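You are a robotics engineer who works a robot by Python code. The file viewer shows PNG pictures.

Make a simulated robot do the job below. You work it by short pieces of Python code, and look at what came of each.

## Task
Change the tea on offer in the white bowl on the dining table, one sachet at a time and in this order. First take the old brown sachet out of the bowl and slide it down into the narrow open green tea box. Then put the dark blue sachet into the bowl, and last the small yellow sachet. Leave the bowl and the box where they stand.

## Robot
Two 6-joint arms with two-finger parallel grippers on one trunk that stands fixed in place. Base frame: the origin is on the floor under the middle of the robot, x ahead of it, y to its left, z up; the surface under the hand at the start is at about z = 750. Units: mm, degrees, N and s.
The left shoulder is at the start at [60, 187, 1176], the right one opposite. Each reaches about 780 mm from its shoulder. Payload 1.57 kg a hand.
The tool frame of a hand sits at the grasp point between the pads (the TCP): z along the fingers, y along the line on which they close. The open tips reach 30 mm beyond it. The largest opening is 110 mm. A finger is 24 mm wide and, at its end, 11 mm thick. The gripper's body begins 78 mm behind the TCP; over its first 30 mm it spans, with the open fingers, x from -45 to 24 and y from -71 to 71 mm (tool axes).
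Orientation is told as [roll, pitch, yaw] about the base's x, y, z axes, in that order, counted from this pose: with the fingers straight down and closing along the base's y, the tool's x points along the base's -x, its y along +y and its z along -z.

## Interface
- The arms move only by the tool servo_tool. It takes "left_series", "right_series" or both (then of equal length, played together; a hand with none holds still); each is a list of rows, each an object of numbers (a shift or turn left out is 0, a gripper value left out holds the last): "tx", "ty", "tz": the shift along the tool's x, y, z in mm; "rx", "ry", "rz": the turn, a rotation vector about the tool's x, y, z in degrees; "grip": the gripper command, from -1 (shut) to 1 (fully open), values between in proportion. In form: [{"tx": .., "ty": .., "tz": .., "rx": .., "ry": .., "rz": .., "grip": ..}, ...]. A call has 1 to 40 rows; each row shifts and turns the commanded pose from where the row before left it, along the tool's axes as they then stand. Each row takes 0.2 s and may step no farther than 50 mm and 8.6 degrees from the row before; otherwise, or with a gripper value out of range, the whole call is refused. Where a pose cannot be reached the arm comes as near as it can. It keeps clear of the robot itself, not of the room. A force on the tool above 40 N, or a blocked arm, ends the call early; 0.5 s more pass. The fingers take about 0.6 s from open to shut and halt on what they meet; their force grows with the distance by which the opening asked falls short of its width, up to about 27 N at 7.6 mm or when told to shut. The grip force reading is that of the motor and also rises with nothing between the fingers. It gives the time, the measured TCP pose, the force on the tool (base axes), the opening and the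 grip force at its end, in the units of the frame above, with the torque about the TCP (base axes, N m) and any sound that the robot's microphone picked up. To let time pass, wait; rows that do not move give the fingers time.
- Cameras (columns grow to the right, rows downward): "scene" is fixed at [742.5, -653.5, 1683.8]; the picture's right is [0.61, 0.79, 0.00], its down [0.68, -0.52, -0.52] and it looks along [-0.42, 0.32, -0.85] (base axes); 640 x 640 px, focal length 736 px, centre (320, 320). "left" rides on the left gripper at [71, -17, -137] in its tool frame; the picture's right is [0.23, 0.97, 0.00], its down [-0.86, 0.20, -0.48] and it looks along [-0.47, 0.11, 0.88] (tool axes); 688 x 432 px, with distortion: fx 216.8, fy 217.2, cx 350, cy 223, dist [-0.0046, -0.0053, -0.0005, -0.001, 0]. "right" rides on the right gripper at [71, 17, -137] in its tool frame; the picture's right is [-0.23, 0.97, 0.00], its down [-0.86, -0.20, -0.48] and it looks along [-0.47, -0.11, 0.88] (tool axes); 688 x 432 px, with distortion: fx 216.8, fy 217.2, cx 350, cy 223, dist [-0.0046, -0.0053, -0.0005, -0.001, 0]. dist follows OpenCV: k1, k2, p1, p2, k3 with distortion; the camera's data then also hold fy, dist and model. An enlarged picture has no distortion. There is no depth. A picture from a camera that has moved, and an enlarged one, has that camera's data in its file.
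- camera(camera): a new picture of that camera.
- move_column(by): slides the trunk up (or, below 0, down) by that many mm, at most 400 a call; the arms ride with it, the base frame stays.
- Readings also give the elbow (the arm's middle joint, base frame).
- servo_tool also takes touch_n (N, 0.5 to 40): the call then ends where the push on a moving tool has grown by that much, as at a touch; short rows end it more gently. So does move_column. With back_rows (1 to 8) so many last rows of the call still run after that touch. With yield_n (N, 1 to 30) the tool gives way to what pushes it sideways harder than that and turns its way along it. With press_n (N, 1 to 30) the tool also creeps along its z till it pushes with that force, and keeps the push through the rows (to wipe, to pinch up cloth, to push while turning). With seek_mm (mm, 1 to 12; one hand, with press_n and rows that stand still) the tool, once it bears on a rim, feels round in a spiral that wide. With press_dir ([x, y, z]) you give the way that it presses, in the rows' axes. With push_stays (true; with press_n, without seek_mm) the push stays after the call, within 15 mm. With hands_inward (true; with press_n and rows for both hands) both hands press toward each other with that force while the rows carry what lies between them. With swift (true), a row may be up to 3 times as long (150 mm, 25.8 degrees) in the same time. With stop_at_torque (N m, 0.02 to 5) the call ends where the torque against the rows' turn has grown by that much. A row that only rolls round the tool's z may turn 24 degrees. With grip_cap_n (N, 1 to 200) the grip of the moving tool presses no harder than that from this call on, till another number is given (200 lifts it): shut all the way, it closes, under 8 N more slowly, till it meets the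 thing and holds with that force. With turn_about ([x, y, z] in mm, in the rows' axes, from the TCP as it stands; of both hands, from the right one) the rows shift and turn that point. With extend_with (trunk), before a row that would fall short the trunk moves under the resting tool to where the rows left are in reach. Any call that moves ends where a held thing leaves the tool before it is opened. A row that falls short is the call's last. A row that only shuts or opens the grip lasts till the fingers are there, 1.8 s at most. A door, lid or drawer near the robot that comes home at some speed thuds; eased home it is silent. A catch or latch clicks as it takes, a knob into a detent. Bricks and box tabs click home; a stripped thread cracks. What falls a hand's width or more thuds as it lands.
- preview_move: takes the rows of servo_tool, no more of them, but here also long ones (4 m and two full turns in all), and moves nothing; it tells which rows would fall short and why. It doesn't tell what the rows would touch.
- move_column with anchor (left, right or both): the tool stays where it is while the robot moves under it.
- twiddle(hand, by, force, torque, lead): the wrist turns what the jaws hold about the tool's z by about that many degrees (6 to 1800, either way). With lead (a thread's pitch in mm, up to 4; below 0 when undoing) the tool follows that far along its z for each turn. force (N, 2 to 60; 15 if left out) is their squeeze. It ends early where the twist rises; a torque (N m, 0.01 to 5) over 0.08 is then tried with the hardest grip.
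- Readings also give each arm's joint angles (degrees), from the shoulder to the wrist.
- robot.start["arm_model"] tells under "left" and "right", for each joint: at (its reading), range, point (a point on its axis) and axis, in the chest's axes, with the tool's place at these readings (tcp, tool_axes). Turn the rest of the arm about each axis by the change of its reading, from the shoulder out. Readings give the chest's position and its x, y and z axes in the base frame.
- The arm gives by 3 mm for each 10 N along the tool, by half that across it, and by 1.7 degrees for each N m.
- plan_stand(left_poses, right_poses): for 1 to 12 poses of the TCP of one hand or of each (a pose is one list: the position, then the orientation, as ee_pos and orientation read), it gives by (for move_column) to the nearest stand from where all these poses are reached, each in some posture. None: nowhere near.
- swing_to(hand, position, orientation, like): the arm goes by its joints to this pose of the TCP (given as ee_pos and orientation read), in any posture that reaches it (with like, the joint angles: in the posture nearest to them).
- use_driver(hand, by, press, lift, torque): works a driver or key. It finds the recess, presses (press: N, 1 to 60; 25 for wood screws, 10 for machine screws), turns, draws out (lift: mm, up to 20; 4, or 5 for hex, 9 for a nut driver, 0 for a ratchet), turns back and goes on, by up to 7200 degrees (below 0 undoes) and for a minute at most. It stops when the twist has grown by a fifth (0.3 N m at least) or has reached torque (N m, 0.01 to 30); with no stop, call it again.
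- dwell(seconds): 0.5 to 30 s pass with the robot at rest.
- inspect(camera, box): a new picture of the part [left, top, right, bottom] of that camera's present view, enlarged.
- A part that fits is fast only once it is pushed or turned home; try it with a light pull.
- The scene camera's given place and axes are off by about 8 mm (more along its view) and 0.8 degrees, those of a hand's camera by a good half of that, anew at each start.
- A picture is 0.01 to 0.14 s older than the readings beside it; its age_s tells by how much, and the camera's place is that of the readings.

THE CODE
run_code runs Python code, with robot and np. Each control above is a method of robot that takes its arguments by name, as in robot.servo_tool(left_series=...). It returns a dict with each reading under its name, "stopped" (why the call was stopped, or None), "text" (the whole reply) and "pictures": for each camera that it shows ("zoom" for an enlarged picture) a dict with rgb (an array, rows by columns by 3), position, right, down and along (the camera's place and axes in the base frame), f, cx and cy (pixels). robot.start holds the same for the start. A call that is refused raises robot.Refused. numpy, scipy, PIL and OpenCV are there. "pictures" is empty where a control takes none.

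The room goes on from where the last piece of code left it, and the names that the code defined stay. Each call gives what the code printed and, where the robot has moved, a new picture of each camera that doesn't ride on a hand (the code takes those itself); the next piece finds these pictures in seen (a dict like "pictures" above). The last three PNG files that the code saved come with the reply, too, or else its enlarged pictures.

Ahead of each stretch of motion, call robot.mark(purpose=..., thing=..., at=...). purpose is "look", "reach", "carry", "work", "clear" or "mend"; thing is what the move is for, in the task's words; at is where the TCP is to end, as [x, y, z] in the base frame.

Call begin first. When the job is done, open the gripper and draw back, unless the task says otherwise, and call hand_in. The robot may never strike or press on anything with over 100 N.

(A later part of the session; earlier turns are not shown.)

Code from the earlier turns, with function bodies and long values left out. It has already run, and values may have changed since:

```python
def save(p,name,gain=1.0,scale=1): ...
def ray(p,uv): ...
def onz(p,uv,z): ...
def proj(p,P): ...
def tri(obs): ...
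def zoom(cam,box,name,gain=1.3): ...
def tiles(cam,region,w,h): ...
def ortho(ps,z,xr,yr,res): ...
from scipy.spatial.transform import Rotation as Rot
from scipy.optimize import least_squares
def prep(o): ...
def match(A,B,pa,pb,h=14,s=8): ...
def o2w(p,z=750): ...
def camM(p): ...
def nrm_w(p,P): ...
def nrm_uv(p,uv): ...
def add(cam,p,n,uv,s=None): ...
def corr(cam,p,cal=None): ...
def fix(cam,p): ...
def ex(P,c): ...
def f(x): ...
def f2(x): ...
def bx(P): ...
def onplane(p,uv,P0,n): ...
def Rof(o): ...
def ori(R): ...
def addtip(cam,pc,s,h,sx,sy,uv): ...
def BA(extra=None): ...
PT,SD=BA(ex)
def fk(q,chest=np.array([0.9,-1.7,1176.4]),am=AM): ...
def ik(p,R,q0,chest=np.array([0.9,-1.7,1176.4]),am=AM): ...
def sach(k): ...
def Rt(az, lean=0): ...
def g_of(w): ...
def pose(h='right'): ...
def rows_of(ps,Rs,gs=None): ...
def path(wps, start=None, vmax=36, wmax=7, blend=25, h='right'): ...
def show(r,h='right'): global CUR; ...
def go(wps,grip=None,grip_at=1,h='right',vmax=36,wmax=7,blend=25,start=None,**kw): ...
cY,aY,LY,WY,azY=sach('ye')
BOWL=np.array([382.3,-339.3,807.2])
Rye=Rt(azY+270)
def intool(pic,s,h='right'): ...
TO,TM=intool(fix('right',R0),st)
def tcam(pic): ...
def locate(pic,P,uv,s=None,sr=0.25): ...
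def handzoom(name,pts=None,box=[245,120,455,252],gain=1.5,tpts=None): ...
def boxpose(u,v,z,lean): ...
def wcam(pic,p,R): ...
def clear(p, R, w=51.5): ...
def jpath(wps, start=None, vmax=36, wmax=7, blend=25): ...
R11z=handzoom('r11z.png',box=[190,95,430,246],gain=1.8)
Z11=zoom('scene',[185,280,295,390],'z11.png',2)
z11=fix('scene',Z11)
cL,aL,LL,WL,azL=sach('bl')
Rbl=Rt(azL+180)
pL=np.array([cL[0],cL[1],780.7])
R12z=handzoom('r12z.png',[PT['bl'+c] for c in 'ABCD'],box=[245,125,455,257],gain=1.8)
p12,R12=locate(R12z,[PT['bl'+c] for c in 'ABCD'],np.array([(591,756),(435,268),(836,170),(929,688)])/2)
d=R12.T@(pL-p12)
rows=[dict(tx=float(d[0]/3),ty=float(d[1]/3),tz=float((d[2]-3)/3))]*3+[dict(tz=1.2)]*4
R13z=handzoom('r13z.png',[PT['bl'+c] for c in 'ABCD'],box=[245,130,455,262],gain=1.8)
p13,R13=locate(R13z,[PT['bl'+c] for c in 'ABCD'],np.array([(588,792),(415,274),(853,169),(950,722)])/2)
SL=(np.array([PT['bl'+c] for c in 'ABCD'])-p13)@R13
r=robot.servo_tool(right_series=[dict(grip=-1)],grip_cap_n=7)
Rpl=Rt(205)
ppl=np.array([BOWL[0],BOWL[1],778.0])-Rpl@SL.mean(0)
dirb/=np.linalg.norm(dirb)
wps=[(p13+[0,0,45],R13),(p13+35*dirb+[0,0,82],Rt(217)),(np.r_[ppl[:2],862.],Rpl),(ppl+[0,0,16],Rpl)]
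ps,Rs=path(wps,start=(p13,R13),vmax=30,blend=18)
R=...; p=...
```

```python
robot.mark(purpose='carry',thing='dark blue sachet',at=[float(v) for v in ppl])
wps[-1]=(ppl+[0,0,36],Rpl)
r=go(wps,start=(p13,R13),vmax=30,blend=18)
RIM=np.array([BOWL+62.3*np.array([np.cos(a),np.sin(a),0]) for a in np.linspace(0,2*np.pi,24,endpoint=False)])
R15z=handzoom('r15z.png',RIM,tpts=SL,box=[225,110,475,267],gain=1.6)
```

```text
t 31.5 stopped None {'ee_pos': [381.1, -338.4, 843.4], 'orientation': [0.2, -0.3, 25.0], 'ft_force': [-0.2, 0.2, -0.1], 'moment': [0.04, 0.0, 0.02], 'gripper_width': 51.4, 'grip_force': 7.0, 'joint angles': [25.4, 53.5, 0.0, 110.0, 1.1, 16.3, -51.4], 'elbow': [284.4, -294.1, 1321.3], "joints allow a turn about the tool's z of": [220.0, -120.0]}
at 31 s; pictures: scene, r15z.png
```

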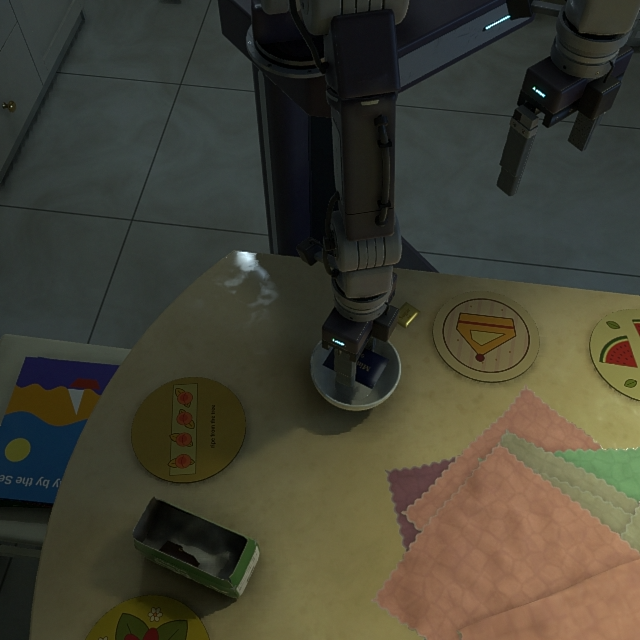

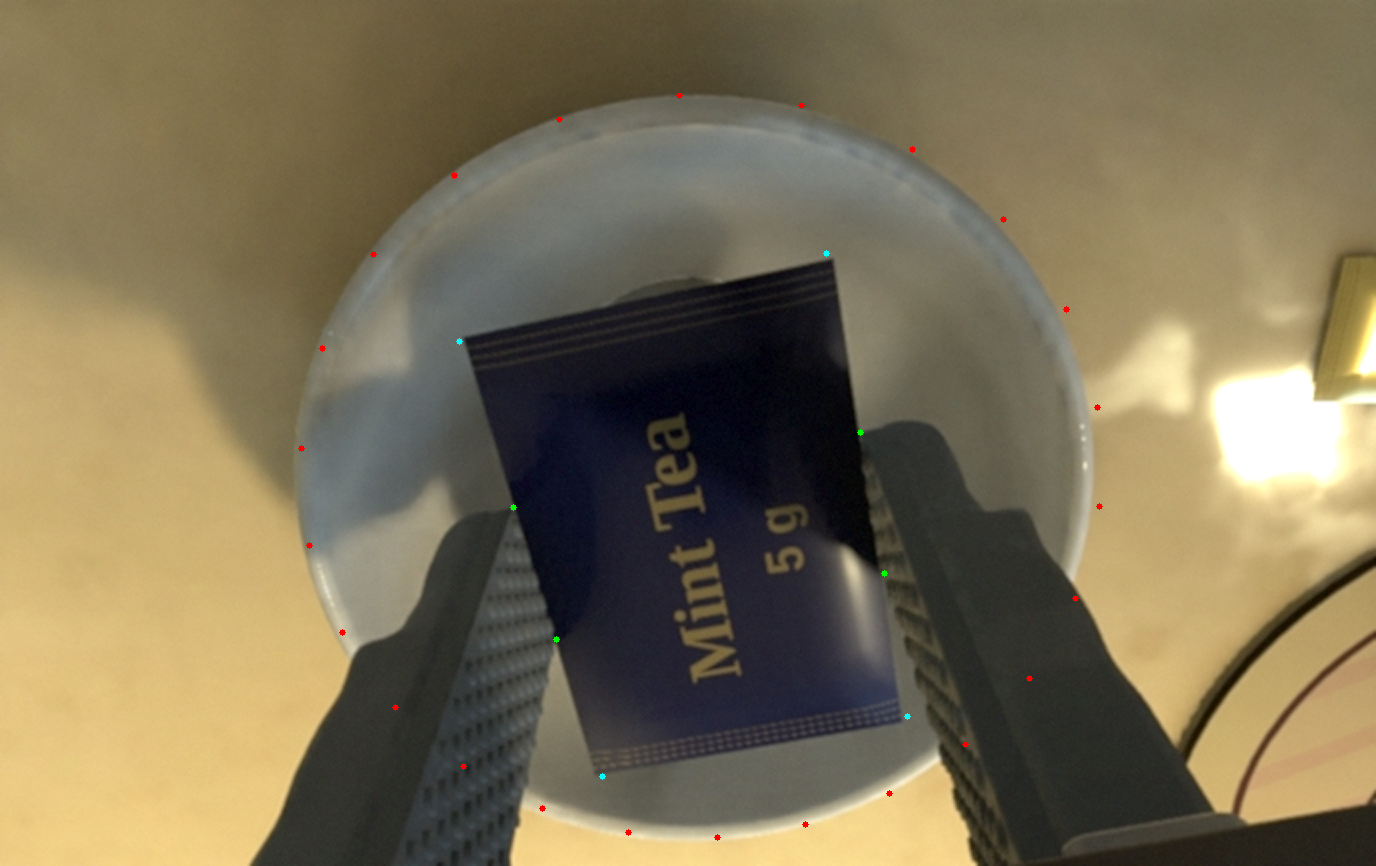

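```python
def bestpose(pic):
    q=fix('right',pic); R=camM(q)@TM.T; p=q['position']-R@TO
    p2,R2=pose(); return (p+p2)/2, Rot.from_matrix([R,R2]).mean().as_matrix()
p15,R15=bestpose(R15z); w15=wcam(R15z,p15,R15)
E=np.array([onz(w15,np.array(uv)/2,806.5) for uv in((295,460),(1093,440),(690,841),(345,648),(935,765),(530,808),(1075,575),(330,325),(1060,312))])
c=least_squares(lambda x:np.linalg.norm(E[:,:2]-x[:2],axis=1)-x[2],[382,-339,62]).x; print(p15,c)
tgt=np.r_[c[:2],778.0]-Rpl@SL.mean(0)
r=go([(tgt,Rpl)],start=(p15,R15),vmax=5,touch_n=1.5)
R16z=handzoom('r16z.png',RIM,tpts=SL,box=[225,110,475,267],gain=1.6)
```

```text
[ 381.51 -338.96  843.54] [ 383.01 -339.48   62.41]
t 33.8 stopped None {'ee_pos': [383.3, -340.1, 806.7], 'orientation': [0.0, 0.3, 25.1], 'ft_force': [-0.5, 0.5, 1.2], 'moment': [-0.01, -0.04, -0.01], 'gripper_width': 51.4, 'grip_force': 6.8, 'joint angles': [25.1, 60.7, 0.0, 106.0, -0.4, 13.4, -49.7], 'elbow': [299.0, -298.8, 1286.3], "joints allow a turn about the tool's z of": [220.0, -120.0]}
at 34 s; pictures: scene, r16z.png
```

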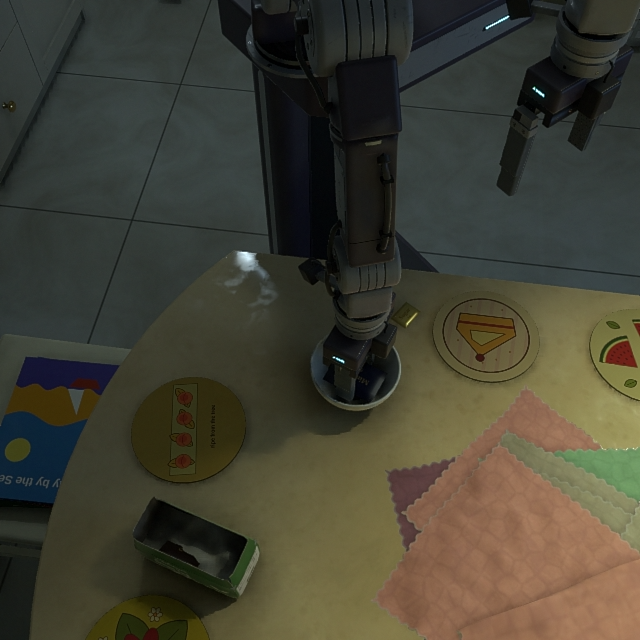

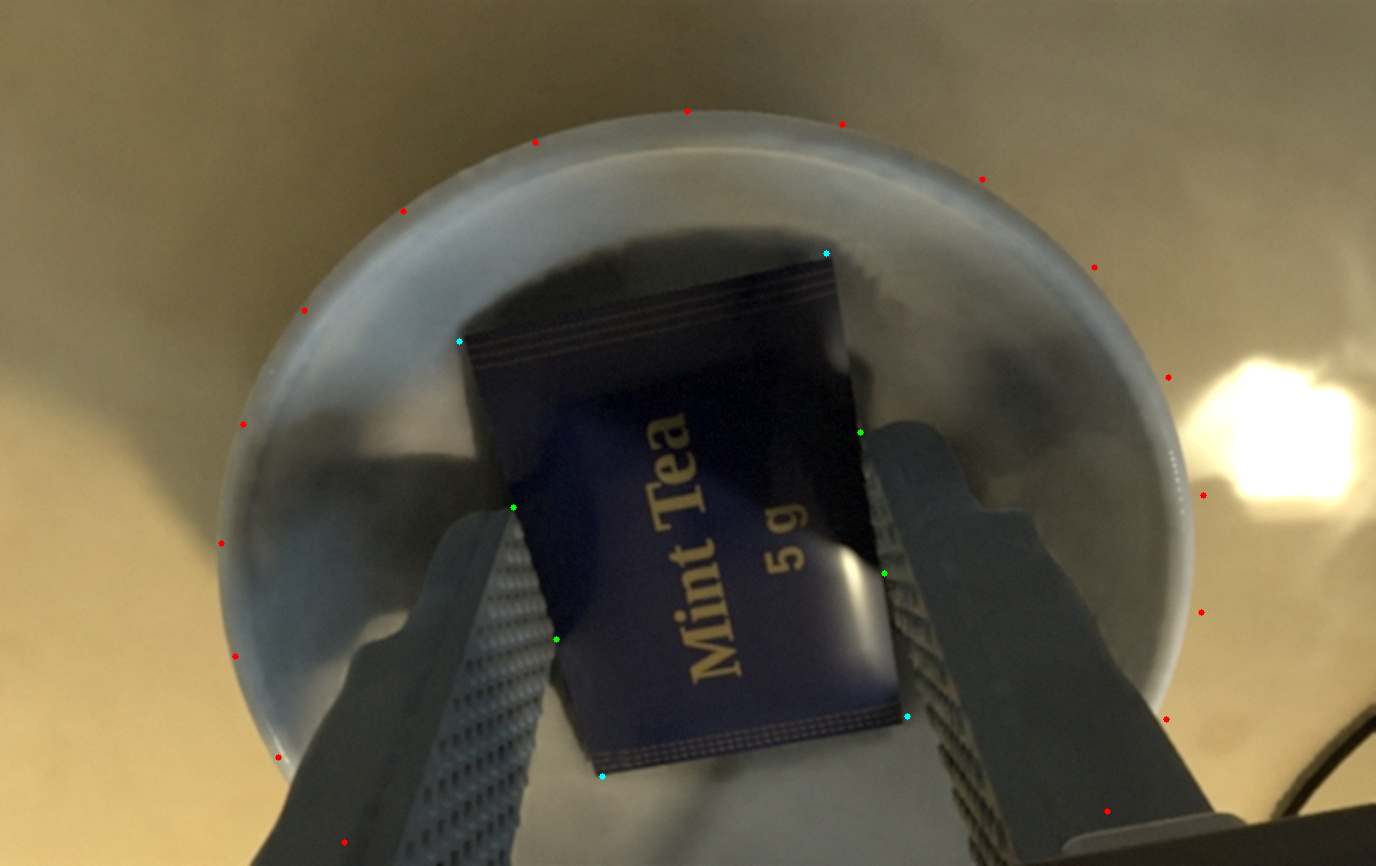

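```python
p16,R16=bestpose(R16z)
up=p16+[0,0,50]
robot.mark(purpose='clear',thing='dark blue sachet',at=[float(v) for v in up])
ps,Rs=path([(up,R16)],start=(p16,R16),vmax=22)
r=robot.servo_tool(right_series=[dict(grip=g_of(57))]+rows_of(ps,Rs)); show(r)
R17z=handzoom('r17z.png',[PT['ye'+c] for c in 'ABCD'],box=[240,90,530,272],gain=1.4)
pY=np.array([cY[0],cY[1],780.5])
robot.mark(purpose='reach',thing='small yellow sachet',at=[float(v) for v in pY])
p17,R17=bestpose(R17z)
m=p17+0.8*(pY-p17); m[2]=p17[2]+2
wps=[(m,Rye),(pY+[0,0,48],Rye),(pY+[0,0,18],Rye)]
ps,Rs=path(wps,start=(p17,R17),vmax=28,blend=18); pv=robot.preview_move(right_series=rows_of(ps,Rs))['text']; print(pv)
if pv.startswith('every row'):
    r=go(wps,start=(p17,R17),vmax=28,blend=18)
    R18z=handzoom('r18z.png',[PT['ye'+c] for c in 'ABCD'],box=[265,135,435,242],gain=1.3)
```

```text
t 35.4 stopped None {'ee_pos': [381.4, -341.2, 856.1], 'orientation': [0.1, 0.1, 25.1], 'ft_force': [-0.4, 0.0, -0.3], 'moment': [0.03, -0.03, -0.01], 'gripper_width': 56.5, 'grip_force': 0.1, 'joint angles': [25.2, 51.5, 0.0, 109.9, -0.2, 18.7, -50.1], 'elbow': [282.6, -290.9, 1329.1], "joints allow a turn about the tool's z of": [220.0, -120.0]}
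every row is in reach
t 37.6 stopped None {'ee_pos': [334.7, -201.1, 796.9], 'orientation': [0.0, -0.3, 12.9], 'ft_force': [-0.9, 0.0, 0.1], 'moment': [0.01, 0.03, 0.01], 'gripper_width': 56.5, 'grip_force': 0.1, 'joint angles': [2.8, 58.7, 0.0, 126.3, 0.2, -5.4, -15.8], 'elbow': [320.3, -199.7, 1296.1], "joints allow a turn about the tool's z of": [190.0, -160.0]}
at 38 s; pictures: scene, r17z.png, r18z.png
```

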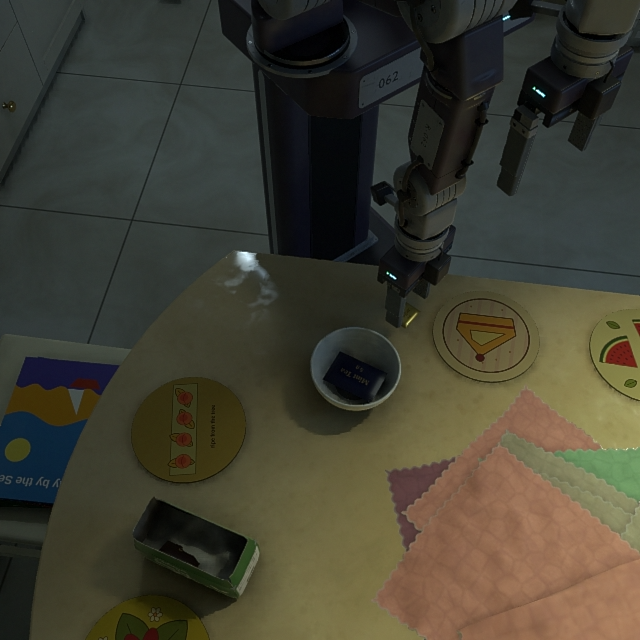

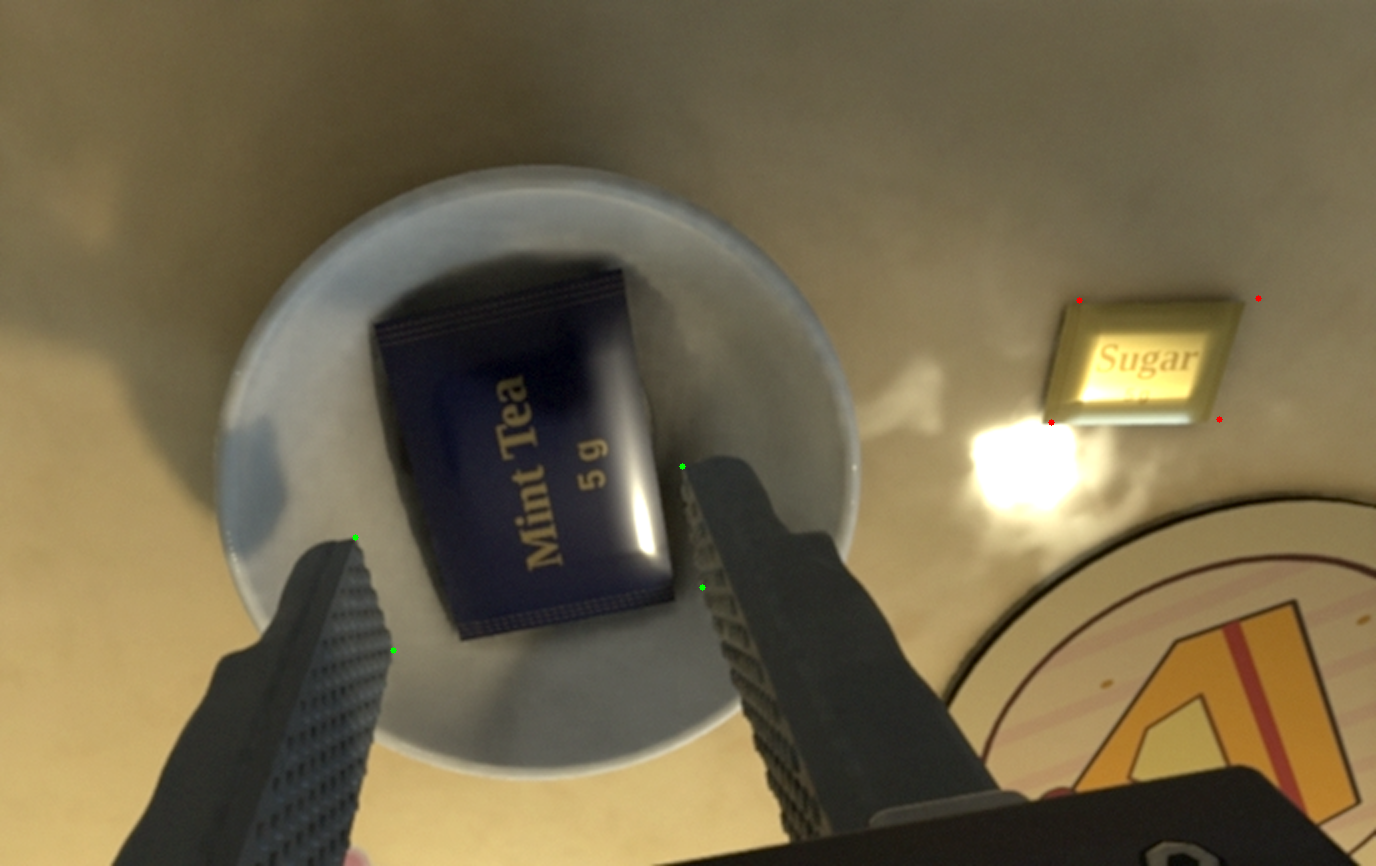

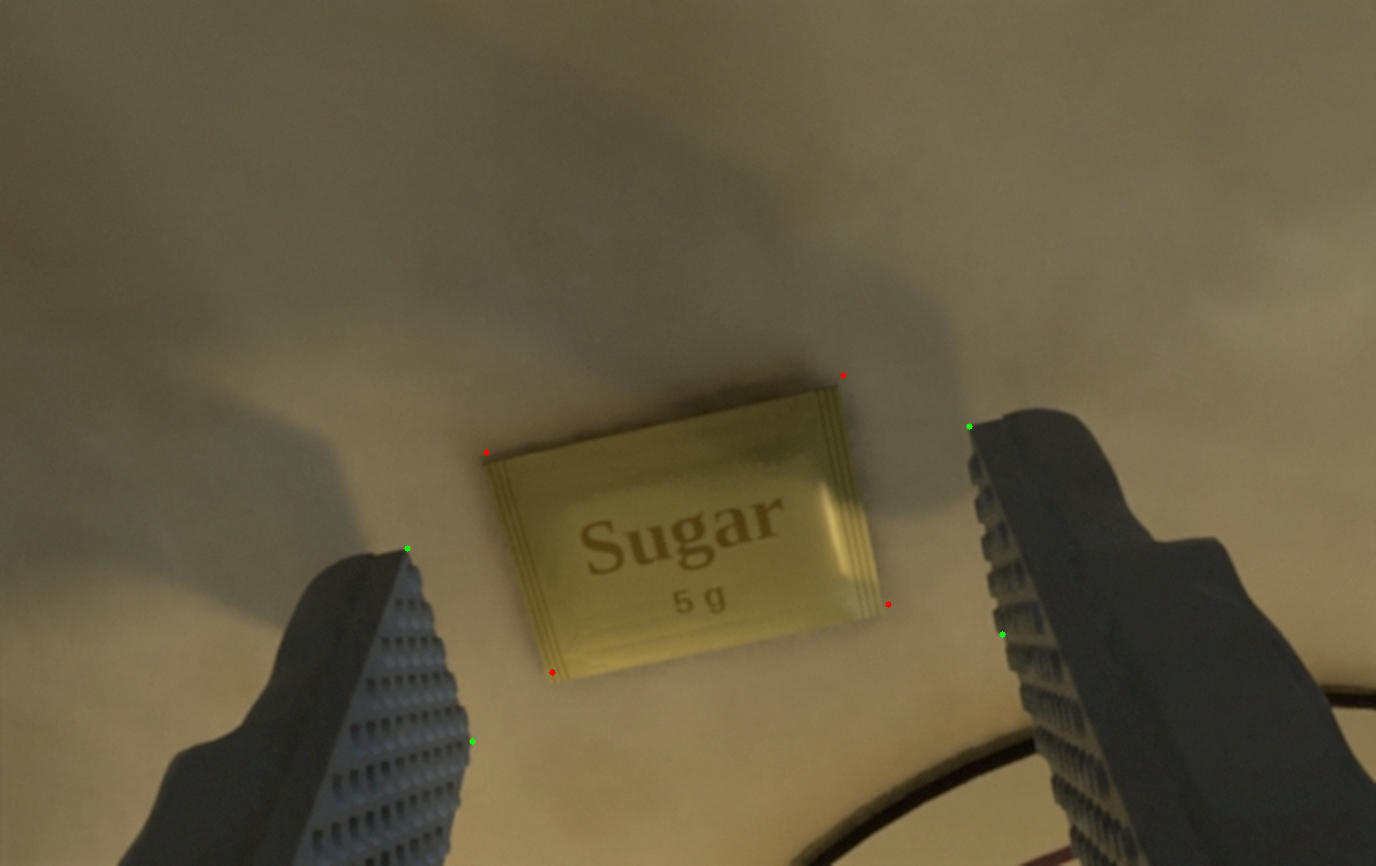

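```python
p18,R18=locate(R18z,[PT['ye'+c] for c in 'ABCD'],np.array([(482,463),(837,385),(882,615),(548,684)])/2); print(p18)
d=R18.T@(pY-p18); print(d)
rows=[dict(tx=float(d[0]/3),ty=float(d[1]/3),tz=float((d[2]-3)/3))]*3+[dict(tz=1.2)]*5
r=robot.servo_tool(right_series=rows,touch_n=1.5); show(r)
R19z=handzoom('r19z.png',[PT['ye'+c] for c in 'ABCD'],box=[265,145,435,252],gain=1.3)
```

```text
res [-0.6   0.18  0.3   0.99  0.71 -0.48 -0.42 -0.76] d [ 0.12 -0.17  1.93 -0.05  0.09  0.1 ]
[ 334.82 -201.27  798.83]
[-1.3  -2.72 18.33]
t 39.6 stopped stopped in row 8 (right hand): the force on the tool changed by as much as was asked; the commanded pose now lies on the row's line, as far along as the tool got {'ee_pos': [338.1, -202.8, 781.0], 'orientation': [0.0, -0.2, 12.9], 'ft_force': [0.1, 0.6, 0.3], 'moment': [-0.03, 0.02, -0.05], 'gripper_width': 56.5, 'grip_force': 0.1, 'joint angles': [3.3, 62.6, 0.0, 123.4, -0.1, -6.4, -16.1], 'elbow': [329.8, -203.4, 1279.9], "joints allow a turn about the tool's z of": [190.0, -160.0]}
at 40 s; pictures: scene, r19z.png
```

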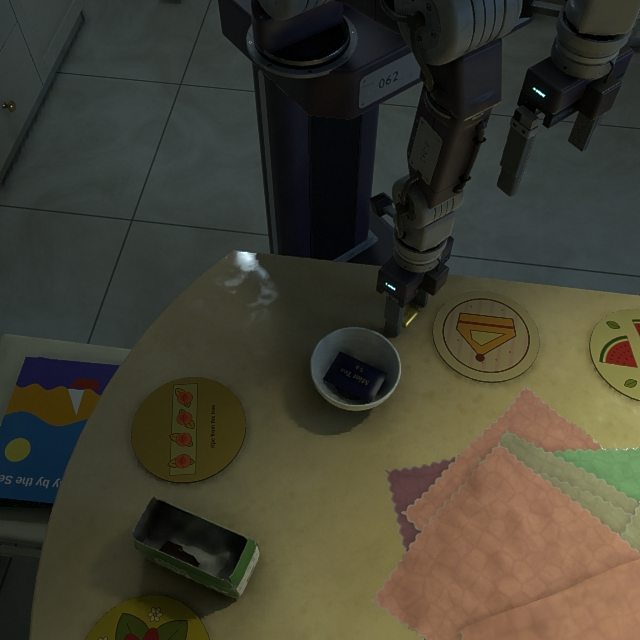

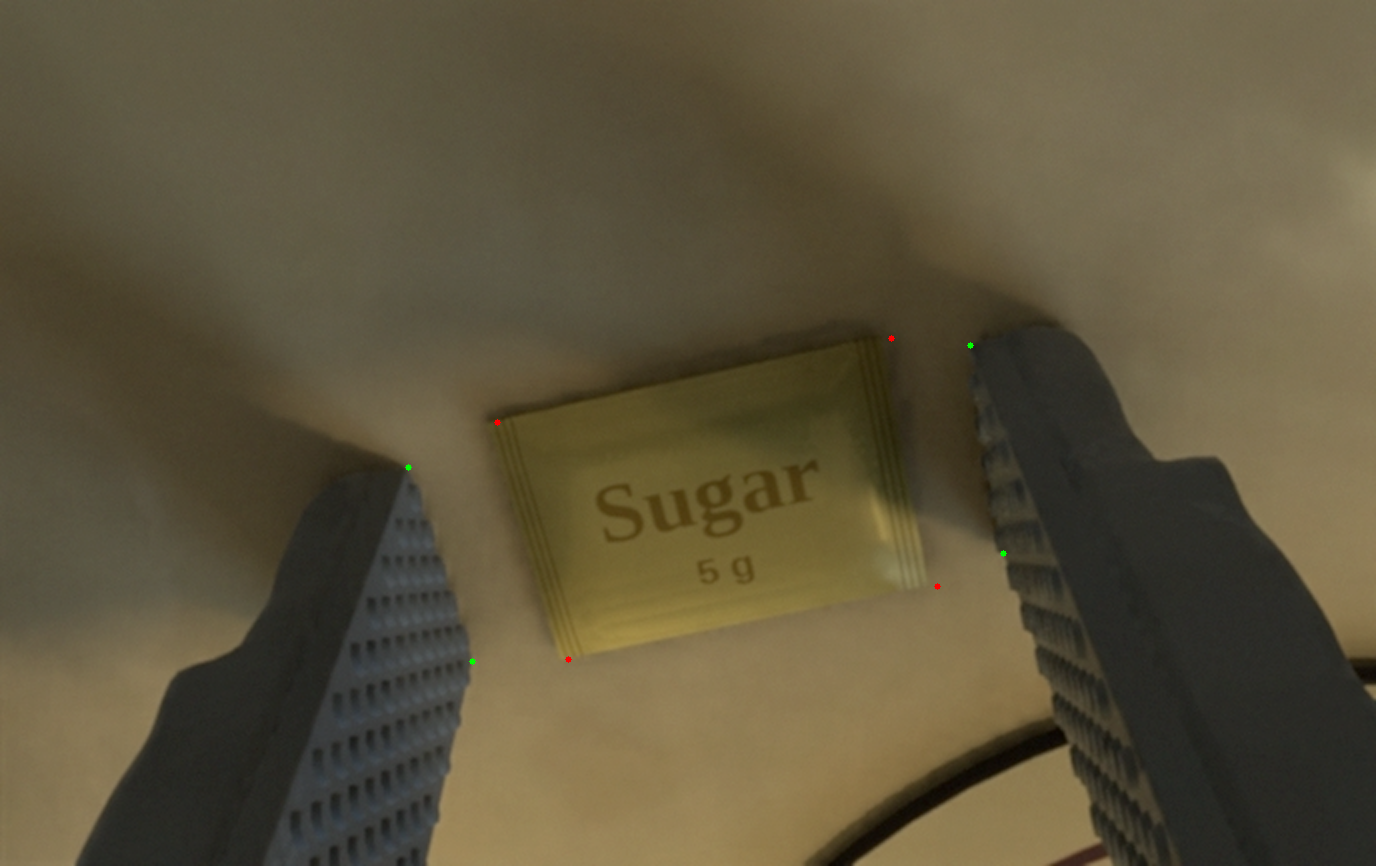

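```python
p19,R19=locate(R19z,[PT['ye'+c] for c in 'ABCD'],np.array([(489,422),(880,335),(928,585),(560,660)])/2); print(p19)
SY=(np.array([PT['ye'+c] for c in 'ABCD'])-p19)@R19; print(SY); SY[:,1]-=SY[:,1].mean()
r=robot.servo_tool(right_series=[dict(grip=-1)],grip_cap_n=7); show(r)
R20z=handzoom('r20z.png',tpts=SY,box=[265,145,435,252],gain=1.5)
Z20=zoom('scene',[295,305,425,435],'z20.png',1.8)
```

```text
res [-0.89 -0.4   0.53  1.3   0.16 -0.38  0.19 -0.62] d [-0.35 -1.2  -0.65 -0.1   0.1   0.22]
[ 337.75 -204.    780.35]
[[ 14.9  -19.49  29.38]
 [ 14.97  20.48  28.87]
 [-13.04  20.64  29.06]
 [-13.1  -19.44  29.09]]
t 41.5 stopped None {'ee_pos': [338.5, -202.3, 781.3], 'orientation': [0.0, -0.2, 12.9], 'ft_force': [-0.4, 0.7, -0.4], 'mean force': [-0.05, 0.16, -0.02], 'moment': [-0.02, -0.01, 0.01], 'gripper_width': 39.2, 'grip_force': 7.3, 'joint angles': [3.2, 62.6, 0.0, 123.3, -0.2, -6.2, -15.9], 'elbow': [330.6, -201.7, 1279.6], "joints allow a turn about the tool's z of": [190.0, -160.0]}
at 41 s; pictures: scene, r20z.png, z20.png
```

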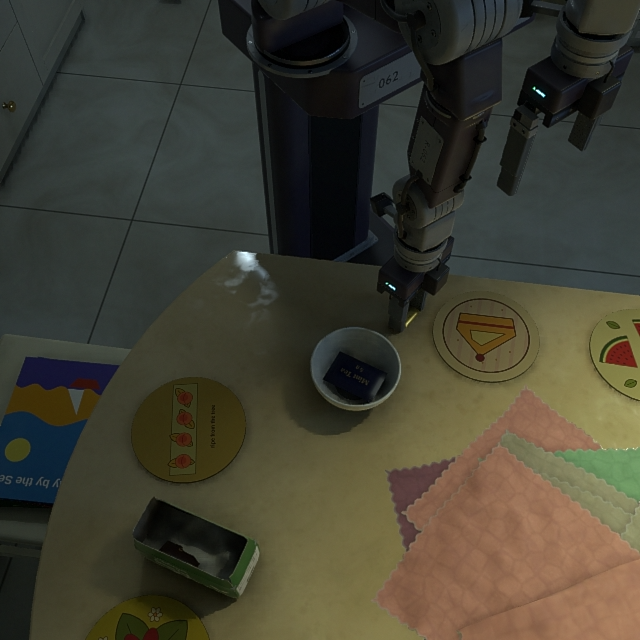

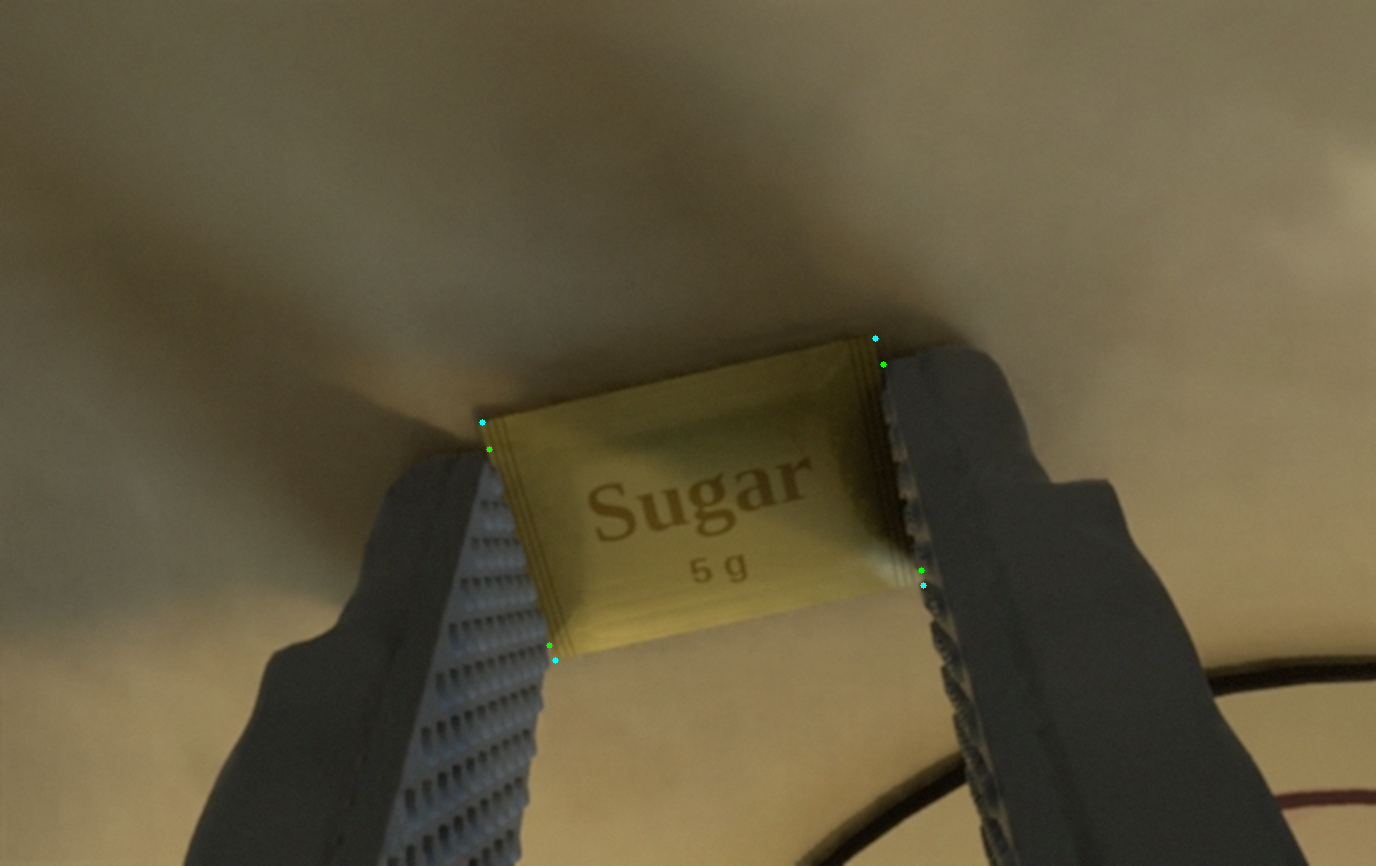

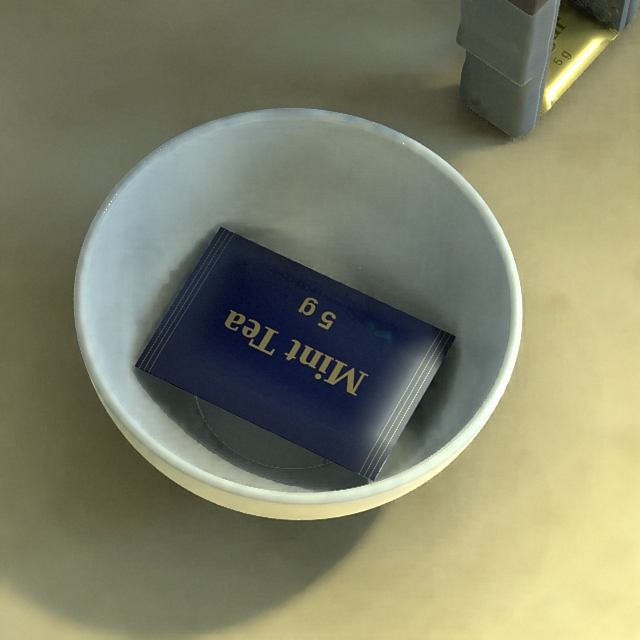

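```python
z20=fix('scene',Z20); w17=wcam(R17z,p17,R17)
BL=np.array([tri([(z20,a),(w17,np.array(b)/2)])[0] for a,b in(((374,481),(461,641)),((135,366),(373,324)),((220,227),(623,269)),((456,336),(675,600)))]); print(BL)
ppy=np.array([382.6,-339.4,810.6])-Rye@[SY[:,0].mean(),0,0]
robot.mark(purpose='carry',thing='small yellow sachet',at=[float(v) for v in ppy])
dirb=(ppy-p19)*[1,1,0];dirb/=np.linalg.norm(dirb)
wps=[(p19+[0,0,55],R19),(p19+25*dirb+[0,0,80],Rye),(np.r_[ppy[:2],860.],Rye),(ppy+[0,0,22],Rye)]
ps,Rs=path(wps,start=(p19,R19),vmax=28,blend=16); pv=robot.preview_move(right_series=rows_of(ps,Rs))['text']; print(pv)
if pv.startswith('every row'):
    r=go(wps,start=(p19,R19),vmax=28,blend=16)
    R21z=handzoom('r21z.png',np.vstack([RIM,BL]),tpts=SY,box=[225,110,475,267],gain=1.6)
```

```text
[[ 428.01 -347.67  777.35]
 [ 358.99 -378.98  777.  ]
 [ 337.72 -331.77  777.01]
 [ 406.7  -300.47  777.39]]
every row is in reach
t 44.0 stopped None {'ee_pos': [385.3, -340.7, 831.6], 'orientation': [-0.2, 0.2, 12.9], 'ft_force': [-0.6, -0.4, -0.1], 'moment': [0.03, 0.03, -0.02], 'gripper_width': 39.2, 'grip_force': 7.1, 'joint angles': [25.0, 55.8, 0.0, 108.1, -0.9, 15.9, -37.0], 'elbow': [291.2, -296.5, 1307.7], "joints allow a turn about the tool's z of": [210.0, -130.0]}
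at 44 s; pictures: scene, r21z.png
```

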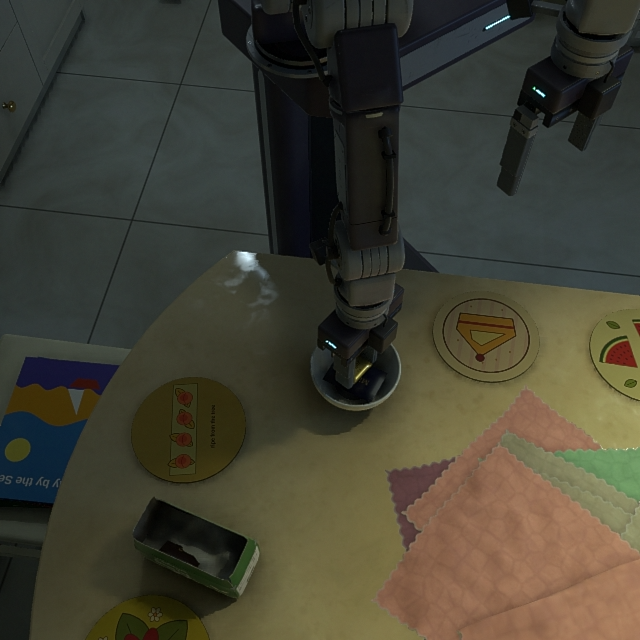

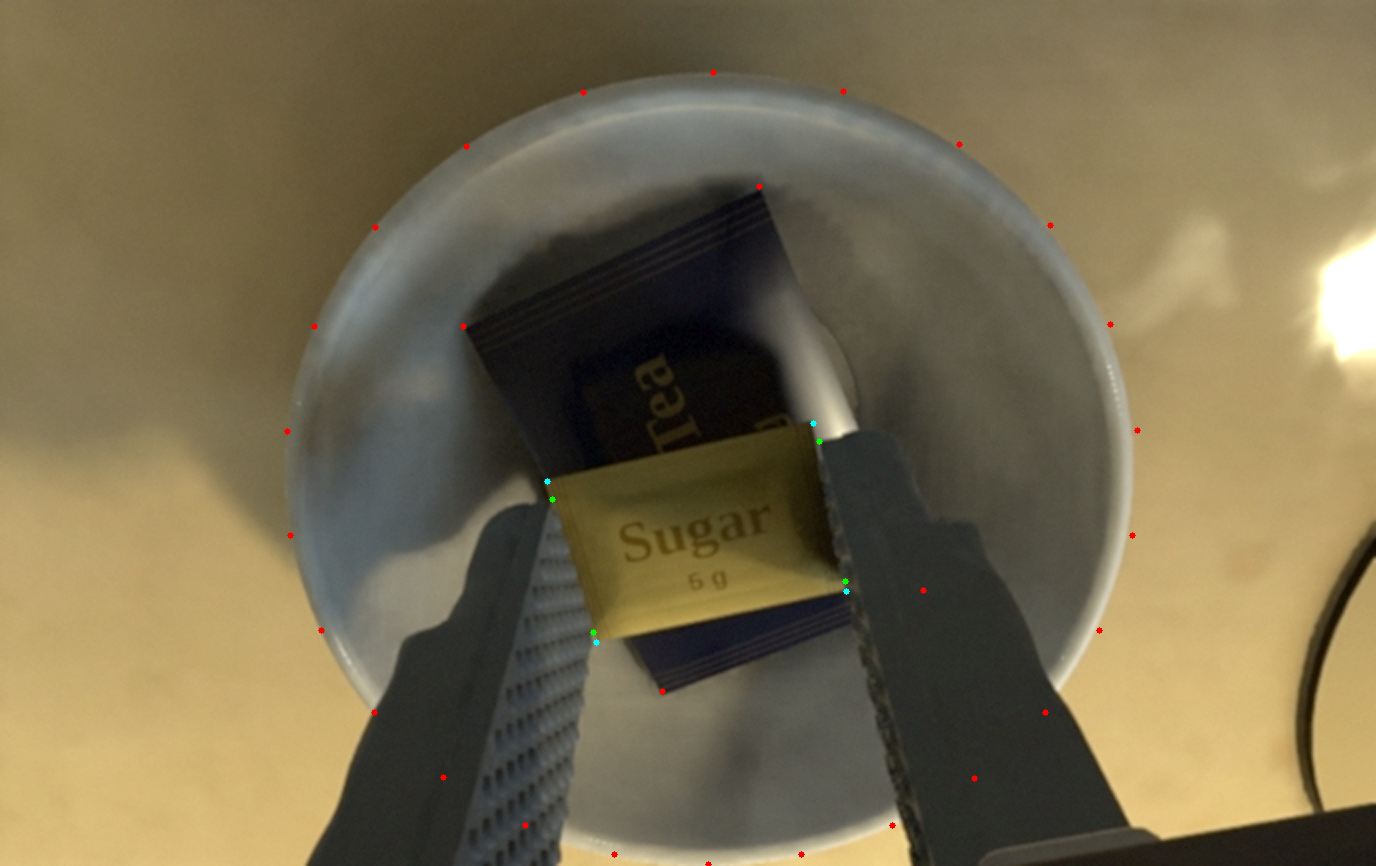

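```python
p21,R21=locate(R21z,BL[:3],np.array([(664,695),(465,329),(760,190)])/2); print(p21)
r=go([(ppy,Rye)],start=(p21,R21),vmax=5,touch_n=1.5)
R22z=handzoom('r22z.png',BL,tpts=SY,box=[225,110,475,267],gain=1.6)
```

```text
res [-0.22 -0.32 -0.35  0.3   0.51 -0.03] d [-0.37  0.03  0.88  0.01  0.06  0.07]
[ 384.93 -340.67  832.48]
t 45.7 stopped None {'ee_pos': [383.5, -336.6, 810.8], 'orientation': [0.2, -0.2, 12.9], 'ft_force': [0.0, 0.9, 0.2], 'moment': [0.0, -0.02, 0.0], 'gripper_width': 39.2, 'grip_force': 6.7, 'joint angles': [25.0, 59.5, 0.0, 107.1, 1.1, 13.2, -39.0], 'elbow': [298.1, -297.4, 1290.0], "joints allow a turn about the tool's z of": [210.0, -130.0]}
at 46 s; pictures: scene, r22z.png
```

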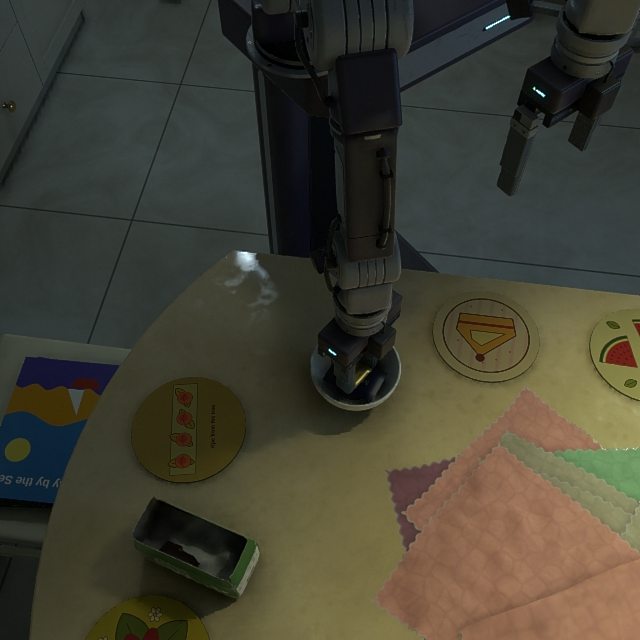

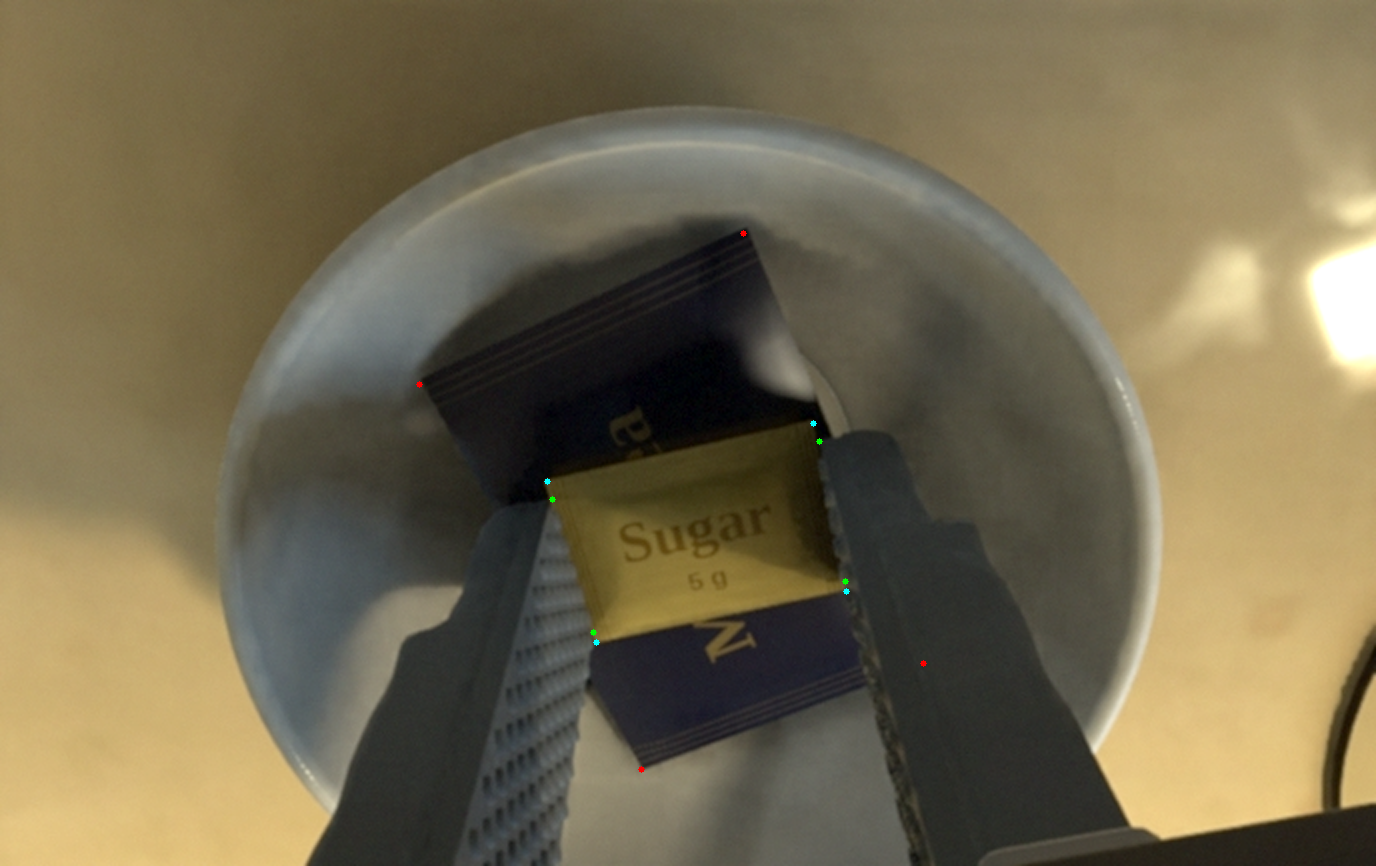

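```python
p,R=pose()
end=np.array([335.,-335.,965.])
wps=[(p+[0,0,70],R),(end,R)]
ps,Rs=path(wps,vmax=30,blend=25); gs=[1.0 if q[2]>880 else None for q in ps]
rows=[dict(grip=g_of(48))]*2+rows_of(ps,Rs,gs)
print(robot.preview_move(right_series=rows)['text'])
robot.mark(purpose='clear',thing='small yellow sachet',at=[float(v) for v in end])
r=robot.servo_tool(right_series=rows); show(r)
Ze1=zoom('scene',[295,305,425,435],'ze1.png',1.6)
Ze2=zoom('scene',[120,470,280,630],'ze2.png',2)
```

```text
every row is in reach
t 48.3 stopped None {'ee_pos': [334.1, -335.1, 964.5], 'orientation': [-0.2, -0.3, 12.9], 'ft_force': [-0.8, 0.4, 0.0], 'moment': [-0.01, 0.02, -0.04], 'gripper_width': 109.5, 'grip_force': 0.0, 'joint angles': [28.2, 27.3, 0.0, 124.5, 0.1, 27.7, -41.2], 'elbow': [202.5, -263.7, 1416.6], "joints allow a turn about the tool's z of": [210.0, -130.0]}
at 48 s; pictures: scene, ze1.png, ze2.png
```

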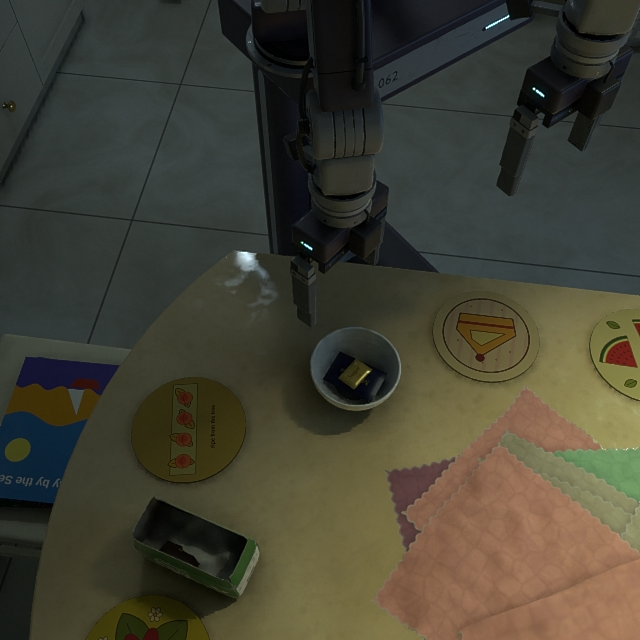

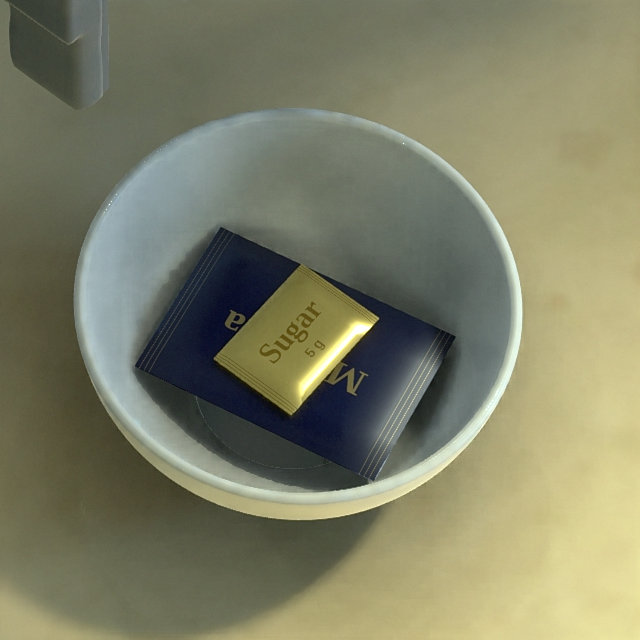

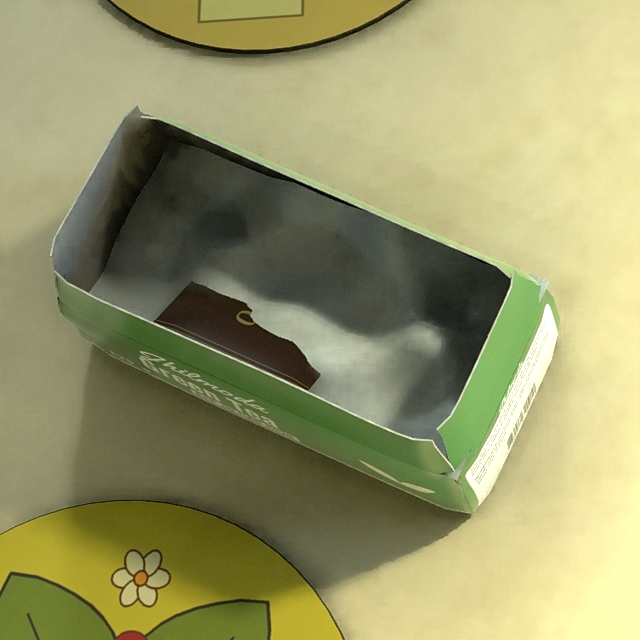

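Request:
hand_in()

```text
Handed in.
```

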